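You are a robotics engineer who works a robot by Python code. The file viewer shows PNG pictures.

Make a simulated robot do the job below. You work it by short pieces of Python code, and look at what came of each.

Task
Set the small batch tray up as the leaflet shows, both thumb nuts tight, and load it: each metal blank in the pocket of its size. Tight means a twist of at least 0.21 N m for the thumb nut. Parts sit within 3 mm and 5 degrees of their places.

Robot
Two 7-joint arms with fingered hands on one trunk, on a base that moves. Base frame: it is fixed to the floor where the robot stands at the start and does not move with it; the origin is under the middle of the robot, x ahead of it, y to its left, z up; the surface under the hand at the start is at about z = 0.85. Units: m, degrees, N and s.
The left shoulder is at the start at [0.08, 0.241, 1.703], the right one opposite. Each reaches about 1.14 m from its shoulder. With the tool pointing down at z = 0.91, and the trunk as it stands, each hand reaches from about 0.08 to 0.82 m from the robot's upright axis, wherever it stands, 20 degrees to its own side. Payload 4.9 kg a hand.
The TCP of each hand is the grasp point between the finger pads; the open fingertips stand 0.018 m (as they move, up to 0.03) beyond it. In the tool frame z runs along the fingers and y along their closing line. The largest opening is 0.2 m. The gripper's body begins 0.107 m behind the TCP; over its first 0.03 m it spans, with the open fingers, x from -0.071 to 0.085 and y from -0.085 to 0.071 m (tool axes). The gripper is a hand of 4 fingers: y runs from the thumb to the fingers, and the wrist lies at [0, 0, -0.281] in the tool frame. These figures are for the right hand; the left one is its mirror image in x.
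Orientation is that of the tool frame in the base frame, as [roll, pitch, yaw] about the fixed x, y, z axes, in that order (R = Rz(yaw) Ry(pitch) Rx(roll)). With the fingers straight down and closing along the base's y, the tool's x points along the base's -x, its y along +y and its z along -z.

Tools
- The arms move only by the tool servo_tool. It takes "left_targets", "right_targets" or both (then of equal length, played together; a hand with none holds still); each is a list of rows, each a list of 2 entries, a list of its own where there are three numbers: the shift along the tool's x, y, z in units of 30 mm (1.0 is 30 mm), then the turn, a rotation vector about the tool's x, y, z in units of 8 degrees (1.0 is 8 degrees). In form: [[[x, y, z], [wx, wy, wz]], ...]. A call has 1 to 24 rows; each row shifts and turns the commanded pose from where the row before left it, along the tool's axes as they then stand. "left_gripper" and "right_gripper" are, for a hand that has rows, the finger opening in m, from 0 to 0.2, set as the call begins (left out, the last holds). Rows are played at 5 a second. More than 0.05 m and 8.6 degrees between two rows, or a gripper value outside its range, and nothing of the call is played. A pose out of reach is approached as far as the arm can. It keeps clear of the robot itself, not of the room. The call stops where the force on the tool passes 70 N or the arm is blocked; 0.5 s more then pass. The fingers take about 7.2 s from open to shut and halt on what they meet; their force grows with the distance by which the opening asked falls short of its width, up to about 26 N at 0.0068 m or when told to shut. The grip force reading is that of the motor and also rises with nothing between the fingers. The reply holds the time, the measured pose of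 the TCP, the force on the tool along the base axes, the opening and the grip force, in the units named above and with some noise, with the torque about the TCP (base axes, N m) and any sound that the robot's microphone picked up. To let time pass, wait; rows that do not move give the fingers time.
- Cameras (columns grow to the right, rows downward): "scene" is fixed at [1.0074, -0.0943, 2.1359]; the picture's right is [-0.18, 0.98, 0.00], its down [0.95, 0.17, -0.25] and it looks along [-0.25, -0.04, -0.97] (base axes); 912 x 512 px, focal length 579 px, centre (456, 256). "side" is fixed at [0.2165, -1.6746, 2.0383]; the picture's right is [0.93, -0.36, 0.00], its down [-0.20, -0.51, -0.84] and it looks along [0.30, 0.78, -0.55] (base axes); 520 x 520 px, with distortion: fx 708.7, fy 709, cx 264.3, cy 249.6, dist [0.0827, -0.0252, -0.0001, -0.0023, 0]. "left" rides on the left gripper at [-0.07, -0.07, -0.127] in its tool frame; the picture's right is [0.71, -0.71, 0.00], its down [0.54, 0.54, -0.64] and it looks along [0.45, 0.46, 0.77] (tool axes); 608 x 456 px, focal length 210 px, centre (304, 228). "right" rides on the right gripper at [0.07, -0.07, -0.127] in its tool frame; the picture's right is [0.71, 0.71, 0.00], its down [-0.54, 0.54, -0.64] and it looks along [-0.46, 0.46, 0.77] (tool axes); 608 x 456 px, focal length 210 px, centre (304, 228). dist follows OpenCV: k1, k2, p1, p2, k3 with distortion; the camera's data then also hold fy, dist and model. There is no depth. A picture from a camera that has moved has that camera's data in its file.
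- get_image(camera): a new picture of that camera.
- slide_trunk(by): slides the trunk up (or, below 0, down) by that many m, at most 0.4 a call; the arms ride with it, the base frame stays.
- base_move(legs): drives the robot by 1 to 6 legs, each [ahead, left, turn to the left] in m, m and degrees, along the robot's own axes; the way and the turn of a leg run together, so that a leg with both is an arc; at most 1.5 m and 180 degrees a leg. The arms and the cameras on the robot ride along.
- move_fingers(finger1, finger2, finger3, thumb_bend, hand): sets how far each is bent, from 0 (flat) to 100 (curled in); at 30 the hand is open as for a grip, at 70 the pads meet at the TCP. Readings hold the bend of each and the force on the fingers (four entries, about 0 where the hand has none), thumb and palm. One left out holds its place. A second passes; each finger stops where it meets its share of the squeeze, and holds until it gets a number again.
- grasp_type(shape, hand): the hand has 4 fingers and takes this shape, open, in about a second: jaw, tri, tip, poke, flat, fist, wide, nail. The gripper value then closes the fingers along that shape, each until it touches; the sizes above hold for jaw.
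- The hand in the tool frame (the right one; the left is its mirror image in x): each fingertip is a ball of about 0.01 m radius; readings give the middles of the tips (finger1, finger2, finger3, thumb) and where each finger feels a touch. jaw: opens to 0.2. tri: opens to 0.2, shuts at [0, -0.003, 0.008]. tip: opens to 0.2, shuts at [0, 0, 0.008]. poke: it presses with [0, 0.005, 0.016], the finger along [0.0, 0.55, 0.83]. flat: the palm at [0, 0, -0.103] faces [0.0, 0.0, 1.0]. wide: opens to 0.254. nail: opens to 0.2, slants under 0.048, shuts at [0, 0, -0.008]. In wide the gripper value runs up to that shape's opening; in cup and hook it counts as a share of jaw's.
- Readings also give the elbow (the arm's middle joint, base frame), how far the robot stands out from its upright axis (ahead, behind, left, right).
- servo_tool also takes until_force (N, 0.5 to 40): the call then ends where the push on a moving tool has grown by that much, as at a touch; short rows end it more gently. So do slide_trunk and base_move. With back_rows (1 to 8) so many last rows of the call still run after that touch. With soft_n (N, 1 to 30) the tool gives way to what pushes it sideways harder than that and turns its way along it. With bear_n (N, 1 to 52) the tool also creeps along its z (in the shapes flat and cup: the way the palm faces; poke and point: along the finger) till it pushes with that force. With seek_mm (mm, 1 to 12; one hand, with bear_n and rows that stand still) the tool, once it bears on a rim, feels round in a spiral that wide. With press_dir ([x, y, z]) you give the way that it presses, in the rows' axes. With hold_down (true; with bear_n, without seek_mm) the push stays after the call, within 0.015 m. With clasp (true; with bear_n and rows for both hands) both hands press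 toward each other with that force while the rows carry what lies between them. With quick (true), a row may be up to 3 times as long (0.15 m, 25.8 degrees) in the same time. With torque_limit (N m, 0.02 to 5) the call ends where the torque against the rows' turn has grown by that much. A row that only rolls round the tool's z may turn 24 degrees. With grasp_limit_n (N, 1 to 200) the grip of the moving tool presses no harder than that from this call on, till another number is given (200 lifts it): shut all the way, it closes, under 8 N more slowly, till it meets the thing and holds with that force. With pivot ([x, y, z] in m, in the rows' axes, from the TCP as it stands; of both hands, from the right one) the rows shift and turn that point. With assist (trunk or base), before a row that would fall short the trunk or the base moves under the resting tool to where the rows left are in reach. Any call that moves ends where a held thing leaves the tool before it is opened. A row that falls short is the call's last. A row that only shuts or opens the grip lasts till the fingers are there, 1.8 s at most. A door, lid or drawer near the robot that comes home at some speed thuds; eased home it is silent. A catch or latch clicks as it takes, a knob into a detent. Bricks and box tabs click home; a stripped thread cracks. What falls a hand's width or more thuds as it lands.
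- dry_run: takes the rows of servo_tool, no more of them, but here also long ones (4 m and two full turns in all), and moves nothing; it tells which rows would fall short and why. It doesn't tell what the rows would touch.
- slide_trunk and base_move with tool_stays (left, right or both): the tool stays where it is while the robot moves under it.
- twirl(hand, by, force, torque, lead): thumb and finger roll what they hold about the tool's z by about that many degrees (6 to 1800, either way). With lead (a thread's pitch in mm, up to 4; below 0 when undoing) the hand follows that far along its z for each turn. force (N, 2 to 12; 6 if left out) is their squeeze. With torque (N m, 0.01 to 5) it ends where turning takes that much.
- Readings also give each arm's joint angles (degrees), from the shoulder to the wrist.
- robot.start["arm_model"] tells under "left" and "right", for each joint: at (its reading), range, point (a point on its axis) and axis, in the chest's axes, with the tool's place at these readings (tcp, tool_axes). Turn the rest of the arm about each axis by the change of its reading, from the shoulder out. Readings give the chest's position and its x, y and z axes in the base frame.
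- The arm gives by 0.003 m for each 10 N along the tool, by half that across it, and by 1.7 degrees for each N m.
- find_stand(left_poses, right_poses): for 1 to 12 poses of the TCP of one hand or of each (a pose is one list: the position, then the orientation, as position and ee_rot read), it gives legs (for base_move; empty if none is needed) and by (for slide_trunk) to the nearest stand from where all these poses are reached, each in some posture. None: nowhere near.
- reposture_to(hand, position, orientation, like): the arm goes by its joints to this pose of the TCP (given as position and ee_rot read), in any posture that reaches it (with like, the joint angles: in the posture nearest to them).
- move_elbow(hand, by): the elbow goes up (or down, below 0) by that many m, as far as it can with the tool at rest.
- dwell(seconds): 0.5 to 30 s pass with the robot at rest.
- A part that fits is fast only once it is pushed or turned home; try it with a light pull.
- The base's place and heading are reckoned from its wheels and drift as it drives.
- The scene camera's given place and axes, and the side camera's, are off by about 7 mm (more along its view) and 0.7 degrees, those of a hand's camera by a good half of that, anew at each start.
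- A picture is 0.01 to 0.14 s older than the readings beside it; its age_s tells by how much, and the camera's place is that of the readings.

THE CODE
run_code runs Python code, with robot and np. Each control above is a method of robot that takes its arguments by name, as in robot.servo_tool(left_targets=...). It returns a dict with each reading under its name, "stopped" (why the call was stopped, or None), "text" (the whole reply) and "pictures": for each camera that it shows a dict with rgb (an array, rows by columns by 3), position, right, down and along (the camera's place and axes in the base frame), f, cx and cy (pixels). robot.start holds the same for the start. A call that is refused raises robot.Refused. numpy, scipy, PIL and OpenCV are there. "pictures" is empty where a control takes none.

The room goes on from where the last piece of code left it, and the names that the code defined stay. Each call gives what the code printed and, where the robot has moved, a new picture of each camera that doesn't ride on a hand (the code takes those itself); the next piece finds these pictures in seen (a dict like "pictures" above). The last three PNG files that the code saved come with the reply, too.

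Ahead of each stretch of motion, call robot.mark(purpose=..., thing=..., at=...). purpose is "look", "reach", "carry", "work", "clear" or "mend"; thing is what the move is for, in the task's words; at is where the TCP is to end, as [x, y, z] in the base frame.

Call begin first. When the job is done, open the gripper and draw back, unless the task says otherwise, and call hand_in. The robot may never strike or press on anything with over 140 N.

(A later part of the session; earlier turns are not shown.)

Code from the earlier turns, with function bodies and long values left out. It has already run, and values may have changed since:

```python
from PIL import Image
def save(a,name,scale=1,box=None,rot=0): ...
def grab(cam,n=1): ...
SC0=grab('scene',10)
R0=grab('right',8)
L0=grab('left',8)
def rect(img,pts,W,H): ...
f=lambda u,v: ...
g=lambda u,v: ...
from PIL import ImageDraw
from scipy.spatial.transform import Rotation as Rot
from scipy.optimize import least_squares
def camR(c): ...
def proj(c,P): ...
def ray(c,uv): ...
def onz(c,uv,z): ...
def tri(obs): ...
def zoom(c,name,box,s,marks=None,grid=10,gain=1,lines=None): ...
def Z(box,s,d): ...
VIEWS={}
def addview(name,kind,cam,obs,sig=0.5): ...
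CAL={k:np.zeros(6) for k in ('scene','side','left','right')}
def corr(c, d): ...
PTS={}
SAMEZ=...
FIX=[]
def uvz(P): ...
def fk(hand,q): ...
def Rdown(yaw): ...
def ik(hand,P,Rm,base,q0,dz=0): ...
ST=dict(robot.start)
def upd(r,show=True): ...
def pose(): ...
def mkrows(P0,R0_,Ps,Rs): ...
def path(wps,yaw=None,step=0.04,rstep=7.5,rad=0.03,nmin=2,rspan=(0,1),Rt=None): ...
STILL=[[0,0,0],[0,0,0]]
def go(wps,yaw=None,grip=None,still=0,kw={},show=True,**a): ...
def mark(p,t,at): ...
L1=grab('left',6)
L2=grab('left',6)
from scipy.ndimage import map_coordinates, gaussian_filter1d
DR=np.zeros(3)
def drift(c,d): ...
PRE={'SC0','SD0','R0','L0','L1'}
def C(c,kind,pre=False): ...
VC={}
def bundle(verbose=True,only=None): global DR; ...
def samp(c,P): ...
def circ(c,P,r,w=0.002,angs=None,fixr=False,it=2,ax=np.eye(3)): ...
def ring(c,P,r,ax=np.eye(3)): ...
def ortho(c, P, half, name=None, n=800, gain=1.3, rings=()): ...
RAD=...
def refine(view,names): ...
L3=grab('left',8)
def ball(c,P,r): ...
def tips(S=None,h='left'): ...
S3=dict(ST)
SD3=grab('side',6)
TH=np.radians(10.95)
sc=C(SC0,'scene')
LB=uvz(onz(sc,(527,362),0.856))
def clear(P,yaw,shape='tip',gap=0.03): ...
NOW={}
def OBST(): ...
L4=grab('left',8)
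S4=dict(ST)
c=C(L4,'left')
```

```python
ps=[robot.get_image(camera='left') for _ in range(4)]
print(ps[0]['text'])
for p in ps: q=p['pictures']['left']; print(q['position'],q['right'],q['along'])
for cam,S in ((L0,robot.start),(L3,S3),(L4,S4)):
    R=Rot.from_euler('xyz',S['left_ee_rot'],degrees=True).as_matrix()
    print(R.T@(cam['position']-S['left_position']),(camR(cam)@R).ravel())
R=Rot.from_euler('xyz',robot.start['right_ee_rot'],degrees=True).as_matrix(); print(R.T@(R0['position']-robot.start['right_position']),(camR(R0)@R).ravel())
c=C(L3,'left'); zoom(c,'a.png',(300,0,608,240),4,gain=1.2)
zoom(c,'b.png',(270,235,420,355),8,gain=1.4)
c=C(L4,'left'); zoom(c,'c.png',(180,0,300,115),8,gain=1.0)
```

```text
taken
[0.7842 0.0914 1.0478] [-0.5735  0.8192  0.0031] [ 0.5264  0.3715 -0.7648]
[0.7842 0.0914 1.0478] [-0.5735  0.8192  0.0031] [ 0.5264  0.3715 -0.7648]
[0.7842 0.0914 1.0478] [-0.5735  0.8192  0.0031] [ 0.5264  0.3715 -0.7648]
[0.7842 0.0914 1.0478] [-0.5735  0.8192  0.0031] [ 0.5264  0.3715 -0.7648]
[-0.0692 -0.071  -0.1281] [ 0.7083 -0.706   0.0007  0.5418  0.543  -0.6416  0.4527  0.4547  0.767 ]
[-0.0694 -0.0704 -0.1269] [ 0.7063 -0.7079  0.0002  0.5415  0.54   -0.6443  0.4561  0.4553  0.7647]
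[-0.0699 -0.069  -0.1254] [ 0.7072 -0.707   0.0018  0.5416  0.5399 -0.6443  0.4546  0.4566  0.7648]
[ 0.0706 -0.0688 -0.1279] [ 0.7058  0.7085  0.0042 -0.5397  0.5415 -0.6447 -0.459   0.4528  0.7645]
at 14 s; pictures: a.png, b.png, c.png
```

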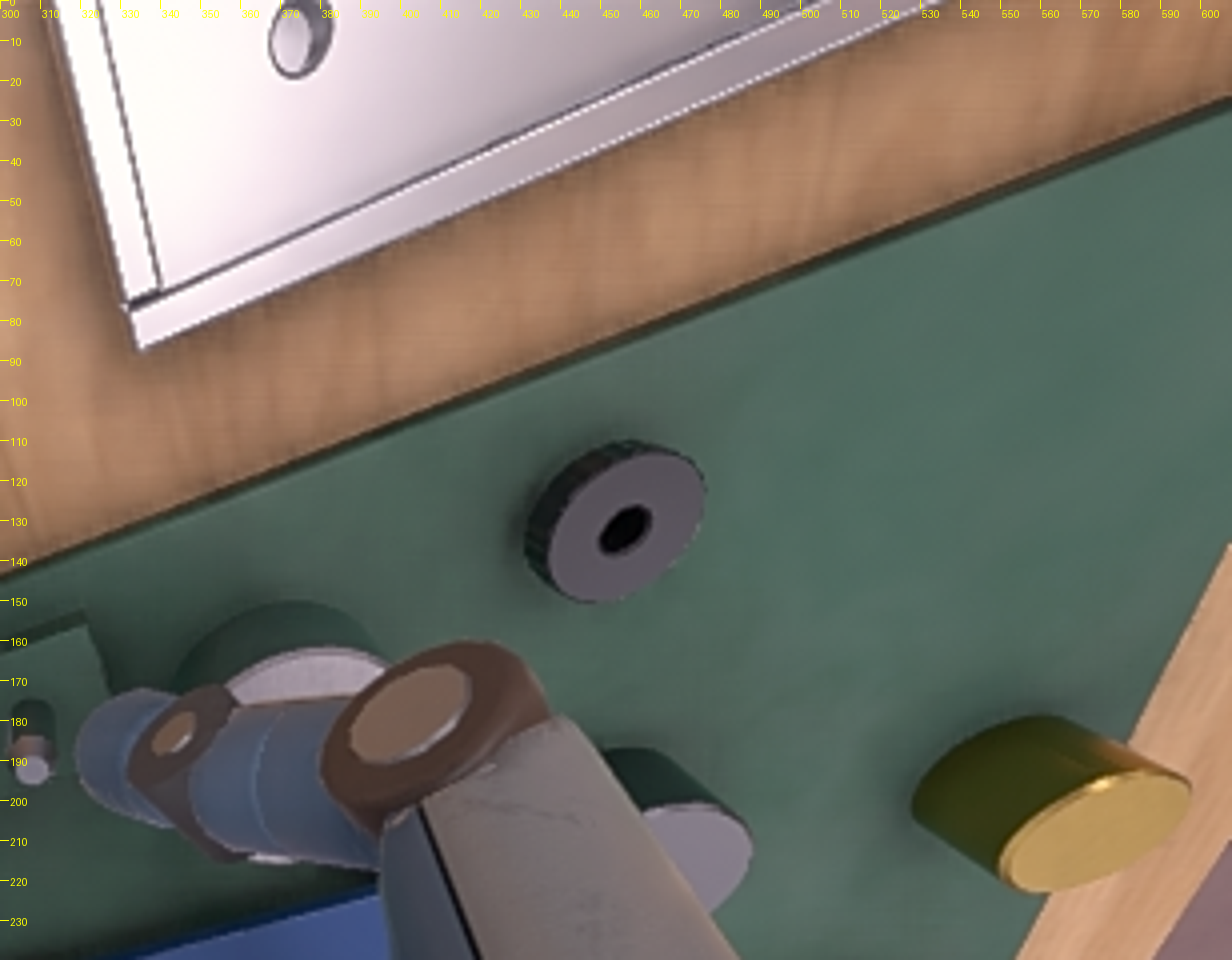

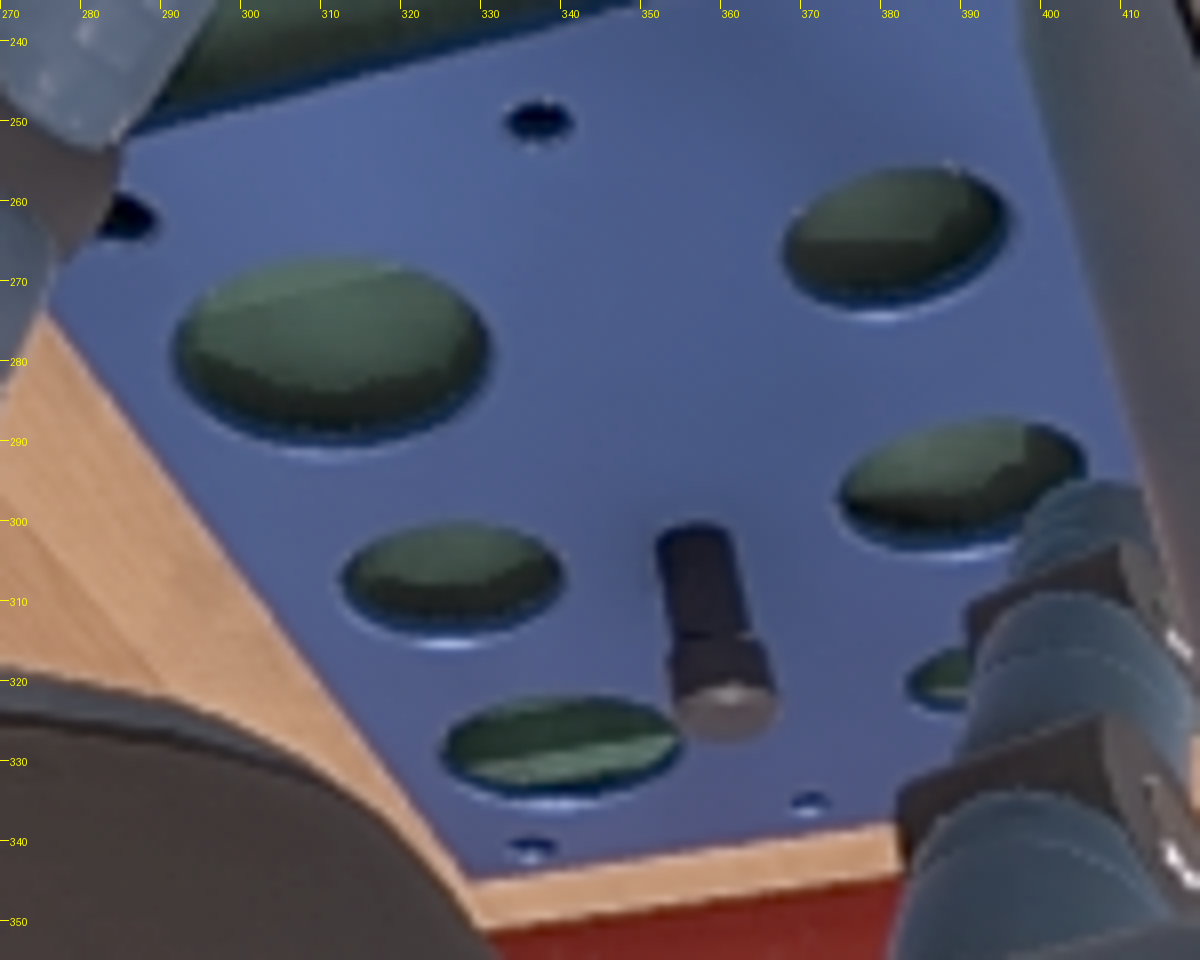

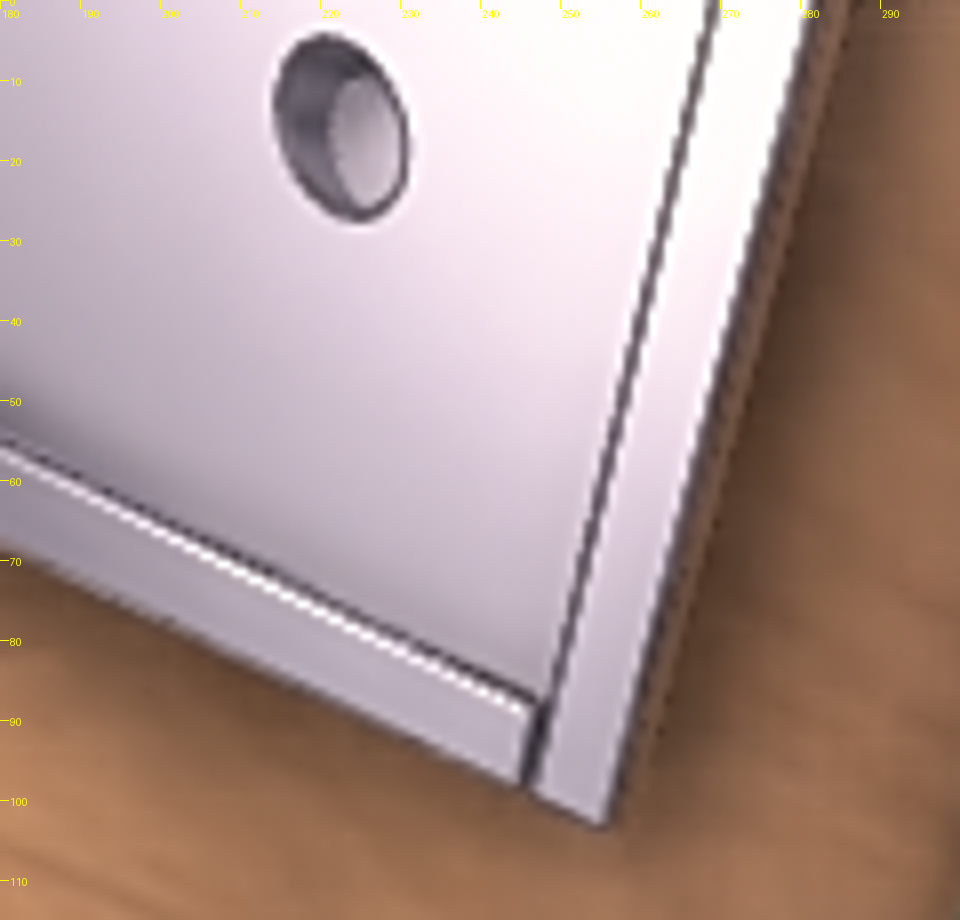

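```python
s40,c40=np.sin(np.radians(40)),np.cos(np.radians(40)); h=np.sqrt(.5)
MR=np.array([[h,-h,0],[c40*h,c40*h,-s40],[s40*h,s40*h,c40]]); MP=np.array([-.07,-.07,-.127])
def toolpose(cam):
    U,_,Vt=np.linalg.svd(camR(cam).T@MR); R=U@Vt
    return cam['position']-R@MP,R
def eul(R): return Rot.from_matrix(R).as_euler('xyz',degrees=True).round(2)
for cam in (L0,L1,L2,L3,L4): P,R=toolpose(cam); print(P,eul(R))
RAD.update(N1=.014,N2=.014,W1=.0265,W2=.0265,G1=.0215,G2=.0215,Y1=.0165,Y2=.0165,HL=.0055,HR=.0055,KN=.009,psR=.0055,psL=.0055)
addview('L3','left',L3,Z((220,130),8,dict(D1=(704,501),D2=(310,631))),0.3)
addview('L3','left',L3,Z((300,0),4,dict(trC=(138,350),N1=(625,529),Y1=(1097,833))))
addview('L3','left',L3,Z((270,235),8,dict(psR=(539,122),plC=(468,882),KN=(725,712),pdL=(531,850),psL=(810,804))))
VIEWS['L3']['obs']['matD']=np.array([213.7,179.8])
addview('L4','left',L4,Z((220,130),8,dict(D1=(714,555),N2=(808,905),matD=(274,848),pdR=(1102,1060))),0.3)
addview('L4','left',L4,Z((180,0),8,dict(HL=(342,128),trC=(608,828))))
VIEWS['L4']['obs'].update(plA=np.array([452.5,130.]),G2=np.array([536,70.]))
addview('SC0','scene',SC0,Z((550,228),6,dict(KN=(847,751))))
addview('L2','left',L2,Z((140,10),4,dict(KN=(622,948))))
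del VIEWS['L3']['obs']['matD']
refine('L3',['D1','D2','Y1']); refine('L4',['D1','HL','G2'])
bundle()
```

```text
[0.6525 0.4754 1.1708] [-179.86   -0.01 -179.99]
[0.7785 0.2191 1.0298] [-179.92   -0.12  125.06]
[0.7785 0.224  1.0318] [180.     0.05 125.32]
[0.8647 0.1495 0.9321] [179.91   0.02 125.17]
[0.8653 0.1486 0.921 ] [-179.95   -0.21   80.  ]
L3 D1 d 7.2 e 0.05 ok 1.00 shift px [0.1 0.1]
L3 D2 d 7.2 e 0.08 ok 1.00 shift px [0. 0.]
L3 Y1 d 36.2 e 0.34 ok 1.00 shift px [-1.1  0.3]
L4 D1 d 7.2 e 0.04 ok 1.00 shift px [-0.1 -0. ]
L4 HL d 10.0 e 0.05 ok 1.00 shift px [0.  0.4]
L4 G2 d 43.5 e 0.08 ok 0.98 shift px [1.6 0.7]
SC0 rms 0.17 [0. 0. 0.] [0. 0. 0.] {}
R0 rms 0.33 [ 0. -0.  0.] [0.01 0.   0.01] {'D2': [-0.3, 1.3]}
SD0 rms 0.3 [0. 0. 0.] [0. 0. 0.] {}
L0 rms 0.18 [-0.   0.1  0.2] [-0.06  0.01 -0.01] {}
L1 rms 0.16 [-0.2  0.  -0.3] [-0.02 -0.07 -0.04] {}
L2 rms 0.17 [-0.  -0.3  0.2] [ 0.03  0.   -0.  ] {}
L3 rms 0.21 [ 0.1 -0.  -0.1] [0.06 0.05 0.01] {}
L4 rms 0.31 [0.1 0.2 0.1] [ 0.01 -0.    0.05] {'plA': [0.6, 0.9]}
drift [ 2.818  -2.4016] 0.6510779053315751
scene [ 3.9323  4.2999 21.2935] [-0.1801 -0.035   0.7079]
side [ 3.5122 -1.786  -4.5058] [0.2947 0.2297 0.5699]
left [-3.633   2.466   2.8944] [ 0.1992 -0.1713 -0.0609]
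right [ 4.4992 -0.6187  0.7273] [0.2227 0.0988 0.2718]
D1 [0.8651 0.1491 0.8953] [0.6 0.6 3. ]
D2 [0.9136 0.1584 0.8953] [0.7 0.7 3. ]
G1 [0.5934 0.4248 0.8909] [1.  1.1 3.1]
G2 [0.7165 0.2099 0.8909] [0.6 0.7 3.1]
HL [0.8039 0.0408 0.8671] [0.6 0.7 3. ]
HR [ 0.8521 -0.2099  0.8671] [1.1 1.2 3. ]
KN [0.8225 0.3687 0.912 ] [0.8 1.1 3.1]
N1 [0.7389 0.1247 0.8771] [0.6 0.6 3. ]
N2 [0.9133 0.2007 0.8771] [0.8 0.8 3. ]
W1 [0.6197 0.3168 0.8909] [0.8 1.  3.1]
W2 [0.8049 0.1615 0.8909] [0.6 0.6 3.1]
Y1 [0.6162 0.2128 0.89  ] [0.8 0.8 3.1]
Y2 [0.6894 0.4017 0.89  ] [0.8 1.  3.1]
matA [0.6128 0.0701 0.8603] [0.8 0.9 3.1]
matB [0.5333 0.4778 0.8603] [1.2 1.2 3.1]
matC [0.8827 0.5463 0.8603] [1.2 1.3 3.1]
matD [0.9614 0.1382 0.8603] [0.9 0.8 3.1]
pdL [0.8643 0.5064 0.878 ] [1.1 1.1 3.1]
pdR [0.9127 0.2566 0.878 ] [0.8 0.8 3.1]
plA [0.7622 0.2097 0.8779] [0.6 0.7 3.1]
plB [0.7074 0.493  0.8779] [1.  1.1 3.1]
plC [0.8825 0.5267 0.8779] [1.1 1.2 3.1]
plD [0.9364 0.2441 0.8779] [0.9 0.8 3.1]
psL [0.7963 0.4915 0.878 ] [1.  1.1 3.1]
psR [0.8442 0.2456 0.878 ] [0.7 0.7 3.1]
trA [ 0.6892 -0.2734  0.8707] [1.2 1.3 2.9]
trB [0.6295 0.0386 0.8707] [0.8 0.9 2.9]
trC [0.8332 0.0783 0.8707] [0.6 0.6 2.9]
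trD [ 0.8936 -0.234   0.8707] [1.2 1.3 2.9]
at 14 s; pictures: none, as the robot has not moved
```

```python
def tipsc(cam,S): P,R=toolpose(cam); return np.array(S['left_fingertips'])@R.T+P
c=C(L0,'left'); zoom(c,'a.png',(100,40,520,330),3,lines=[ball(c,t,.01) for t in tipsc(L0,robot.start)],gain=1.2)
c=C(L4,'left'); D=PTS['D1']
zoom(c,'b.png',(260,155,360,255),11,gain=1.4,lines=[ball(c,t,.01) for t in tipsc(L4,S4)]+[ring(c,D,.0036),ring(c,D-[0,0,.007],.005),ring(c,D-[0,0,.025],.005)])
SC4=grab('scene',6); c=C(SC4,'scene')
zoom(c,'c.png',(180,100,330,220),8,lines=[ball(c,t,.01) for t in tips(h='right')],gain=1.3)
```

```text
at 14 s; pictures: a.png, b.png, c.png
```

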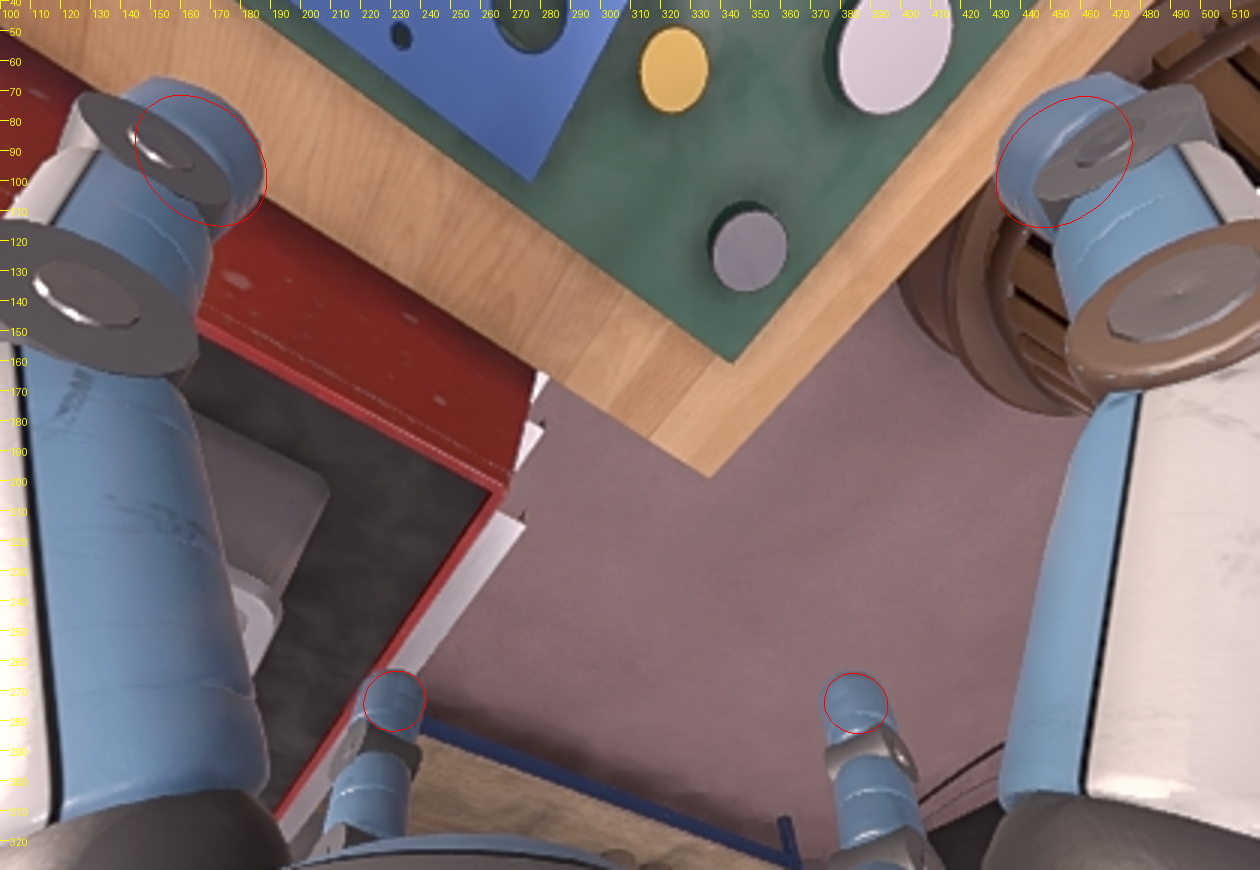

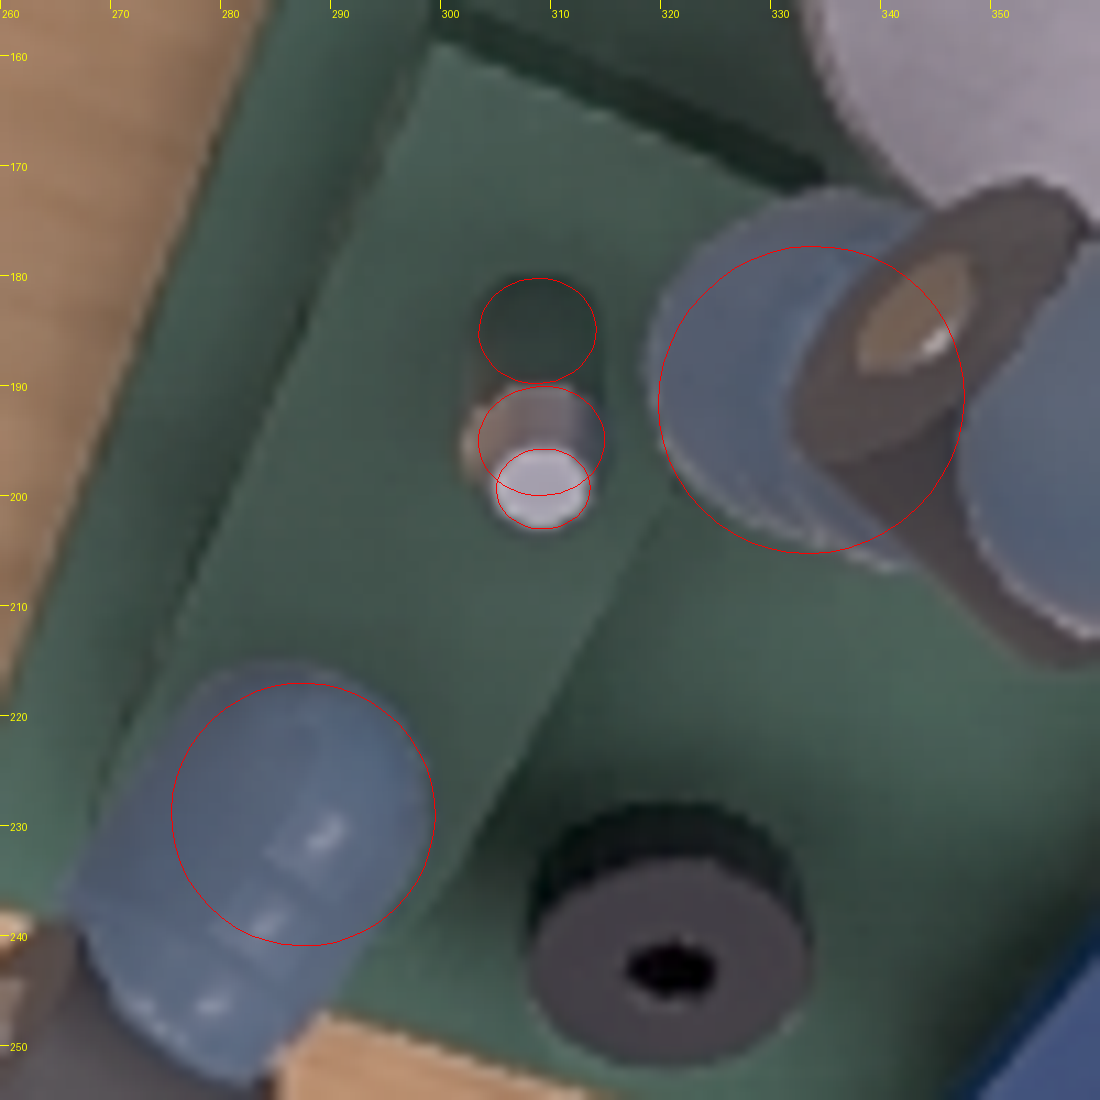

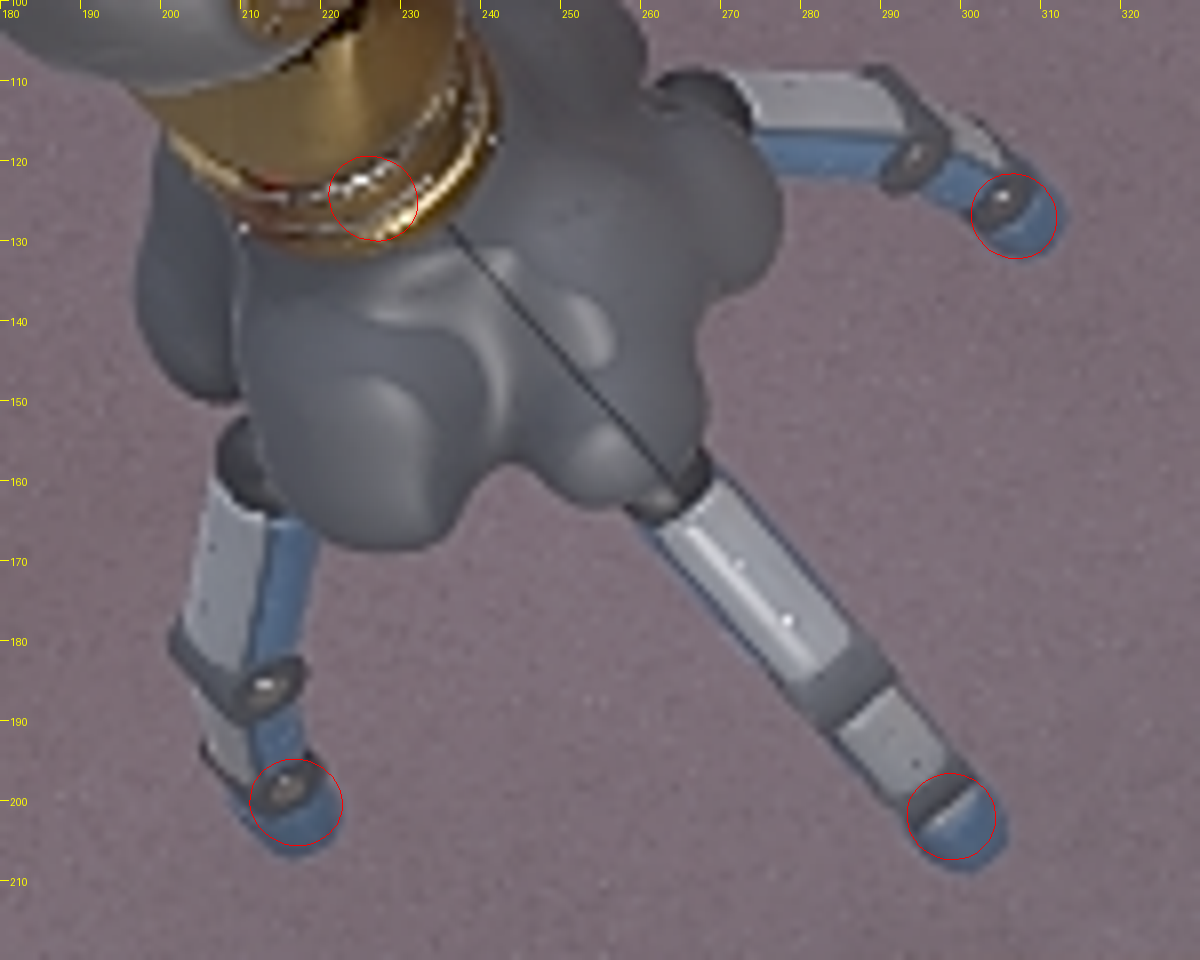

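```python
def pose(): return toolpose(robot.get_image(camera='left')['pictures']['left'])
def where():
    P,R=pose(); print('  cam pose',P,eul(R)); return P,R
def look(name='a.png',box=(250,140,370,260),s=9,lines=None,marks=None,n=6,gain=1.4):
    cam=grab('left',n); c=C(cam,'left')
    zoom(c,name,box,s,gain=gain,lines=None if lines is None else [ring(c,*l) for l in lines],marks=None if marks is None else proj(c,np.array(marks)))
    return cam
D=PTS['D1']
go([[D[0],D[1],0.8925]],80,grip=0.018,step=0.01)
where()
L5=look('a.png',lines=[(D,.0036)])
```

```text
t 16.0 stopped: None
   position [0.865, 0.1508, 0.8932]
   ee_rot [-179.7, -0.2, 80.0]
   ft_force [0.4, -1.4, 0.4]
   ft_torque [-0.02, 0.0, 0.03]
   finger_gap 0.0177
   grasp_force 0.1
   finger forces [0.1, 0.0, 0.0, 0.0, 0.1, 0.0]
   fingertips [[-0.1446, 0.0002, -0.0106], [-0.0001, 0.0212, 0.0097], [0.1456, 0.0003, -0.0126], [-0.0003, -0.0195, 0.0089]]
   joint angles [26.9, 4.7, 15.1, 79.3, -1.4, -83.8, -15.4]
  extra {"left joints allow a turn about the tool's z of": [150.0, -190.0]}
  cam pose [0.865  0.1498 0.8933] [-179.77   -0.19   79.99]
at 16 s; pictures: scene, side, a.png
```

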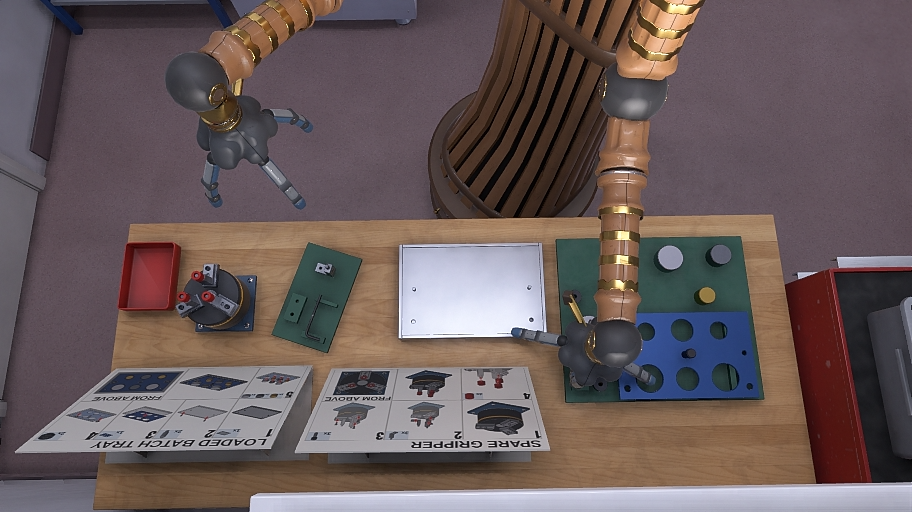

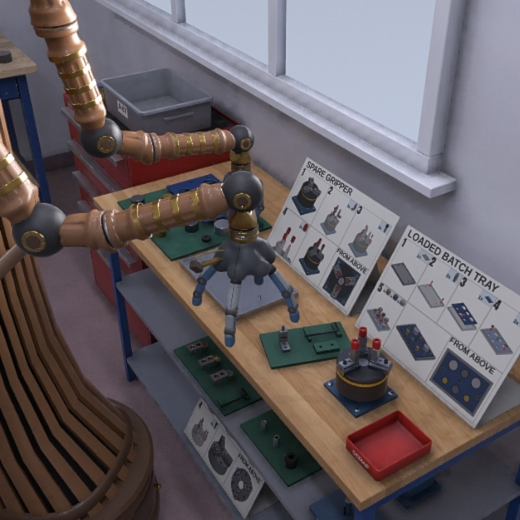

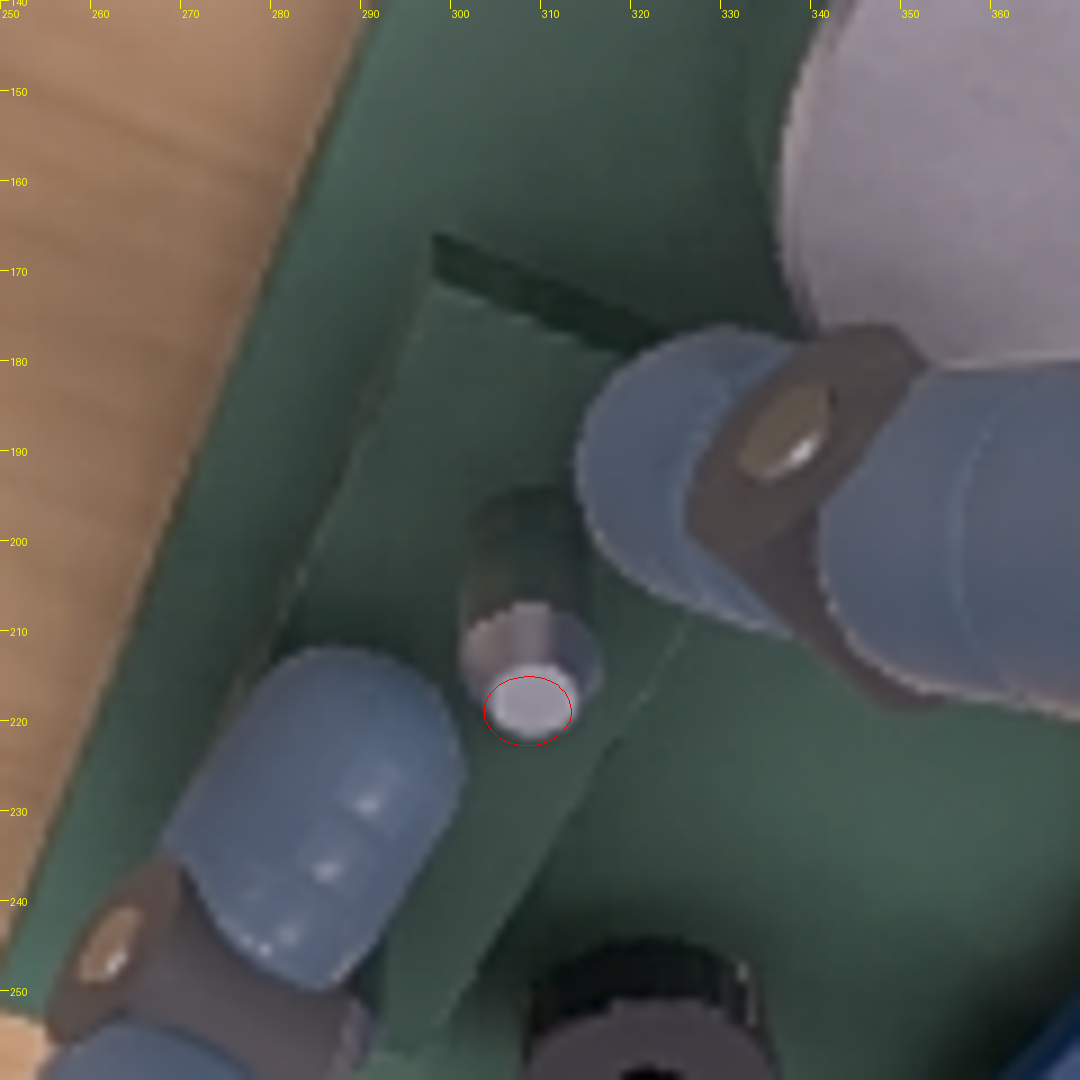

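```python
c=C(L5,'left')
addview('L5','left',L5,{},0.3)
refine('L5',['D1','HL','G2'])
P,r,e,ok=circ(c,PTS['W2'],.0265,.003,angs=np.arange(100,290,4)); print(P,r,e)
zoom(c,'a.png',(0,0,608,456),2,marks=proj(c,np.array(list(PTS.values()))),gain=1.3,grid=50)
bundle(only=['D1','D2','HL','HR','N1','N2'])
```

```text
L5 D1 d 7.2 e 0.06 ok 1.00 shift px [ 0.7 -1.2]
L5 HL d 10.2 e 0.07 ok 0.98 shift px [ 0.4 -3.6]
L5 G2 d 43.1 e 0.18 ok 0.98 shift px [ 2.7 -2.7]
[0.8036 0.1611 0.8909] 0.026835531777600678 0.00011080474027888414
SC0 rms 0.17 [0. 0. 0.] [0. 0. 0.] {}
R0 rms 0.34 [ 0. -0.  0.] [0.01 0.01 0.01] {'D2': [-0.3, 1.3]}
SD0 rms 0.3 [0. 0. 0.] [0. 0. 0.] {}
L0 rms 0.18 [-0.1  0.1  0.2] [-0.07 -0.   -0.02] {}
L1 rms 0.16 [-0.2 -0.  -0.4] [-0.01 -0.07 -0.04] {}
L2 rms 0.16 [-0.  -0.4  0.2] [0.03 0.   0.  ] {}
L3 rms 0.21 [ 0.2 -0.  -0.2] [0.06 0.06 0.01] {}
L4 rms 0.31 [ 0.3 -0.1 -0.2] [0.05 0.01 0.06] {'plA': [0.6, 0.9]}
L5 rms 0.08 [-0.2  0.4  0.3] [-0.05 -0.   -0.01] {}
drift [ 2.7764 -2.2582] 0.6424779400020092
scene [ 4.9837  4.6176 21.8975] [-0.1628 -0.0594  0.6729]
side [ 3.6592 -1.9822 -3.4875] [0.2949 0.2122 0.5433]
left [-3.3221  2.8456  3.2878] [ 0.2193 -0.1336 -0.0766]
right [ 4.8793 -0.5405  1.0102] [0.2234 0.1213 0.2483]
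D1 [0.8647 0.1496 0.8953] [0.6 0.6 3. ]
D2 [0.9131 0.1589 0.8953] [0.7 0.7 3. ]
HL [0.8034 0.0413 0.8671] [0.6 0.6 3. ]
HR [ 0.8518 -0.2092  0.8671] [1.1 1.2 3. ]
N1 [0.7385 0.1252 0.8771] [0.5 0.5 3.1]
N2 [0.9128 0.2012 0.8771] [0.7 0.7 3.1]
at 16 s; pictures: a.png
```

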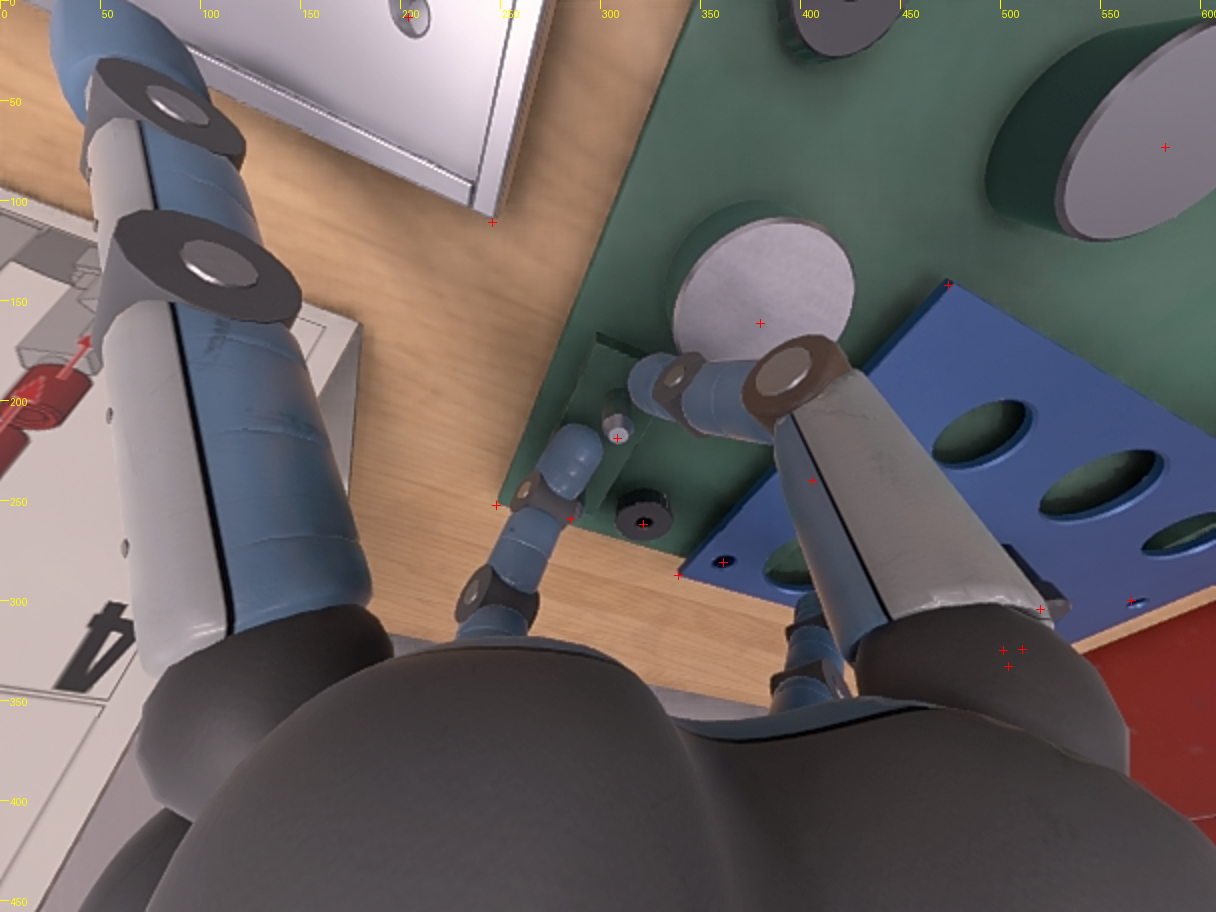

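```python
import inspect
def toolcam():
    # calibrated camera expressed in the tool frame
    c=dict(position=MP.copy(),right=MR[0],down=MR[1],along=MR[2],f=210.,cx=304.,cy=228.)
    return corr(c,CAL['left'])
def truepose(c):
    t=toolcam(); R=camR(c).T@camR(t); return c['position']-R@t['position'],R
P,R=truepose(VC['L5']); print('dowel top in tool',R.T@(PTS['D1']-P))
r=upd(robot.servo_tool(left_targets=[STILL]*2,left_gripper=0.0))
L6=look('a.png',lines=[(PTS['D1'],.0036)])
P,R=where()
mark('carry','dowel',[*PTS['HL'][:2],0.89])
go([P+[0,0,0.03]],step=0.008)
L7=look('b.png'); S7=dict(ST); where()
```

```text
dowel top in tool [-0.0005 -0.0008 -0.002 ]
t 17.5 stopped: None
   position [0.8647, 0.1501, 0.8923]
   ee_rot [-179.8, -0.2, 80.0]
   ft_force [0.8, 0.1, 0.0]
   ft_torque [-0.03, 0.02, 0.0]
   finger_gap 0.0068
   grasp_force 26.0
   finger forces [0.0, 24.6, 0.0, 0.0, 24.8, 0.0]
   fingertips [[-0.1281, -0.0001, 0.0003], [-0.0002, 0.0122, 0.0083], [0.1281, 0.0, 0.0003], [0.0, -0.0117, 0.0068]]
   joint angles [26.8, 4.7, 15.1, 79.3, -1.3, -83.7, -15.4]
  extra {'left_mean force': [0.07, -0.29, 0.26], 'left_touch': [None, [0.0008, 0.0062, 0.0081], None, [0.002, -0.0061, 0.0083]], 'right_mean force': [-0.05, 0.17, -0.11], "left joints allow a turn about the tool's z of": [150.0, -190.0]}
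  cam pose [0.8643 0.1483 0.8927] [-179.93   -0.23   79.99]
t 19.4 stopped: None
   position [0.8645, 0.1503, 0.9227]
   ee_rot [-179.8, -0.2, 80.0]
   ft_force [-0.4, -0.1, -0.2]
   ft_torque [-0.02, -0.01, -0.02]
   finger_gap 0.0068
   grasp_force 26.0
   finger forces [0.1, 24.7, 0.1, 0.1, 24.6, 0.0]
   fingertips [[-0.1154, 0.0007, 0.0072], [-0.0002, 0.0122, 0.0083], [0.116, 0.0003, 0.0065], [0.0, -0.0117, 0.0068]]
   joint angles [26.6, 4.0, 15.1, 84.4, -1.1, -88.1, -15.2]
  extra {'left_touch': [None, [0.0001, 0.006, 0.0078], None, [0.0014, -0.0065, 0.0078]], "left joints allow a turn about the tool's z of": [150.0, -190.0]}
  cam pose [0.8655 0.1496 0.9221] [-179.95   -0.01   79.94]
at 19 s; pictures: scene, side, a.png, b.png
```

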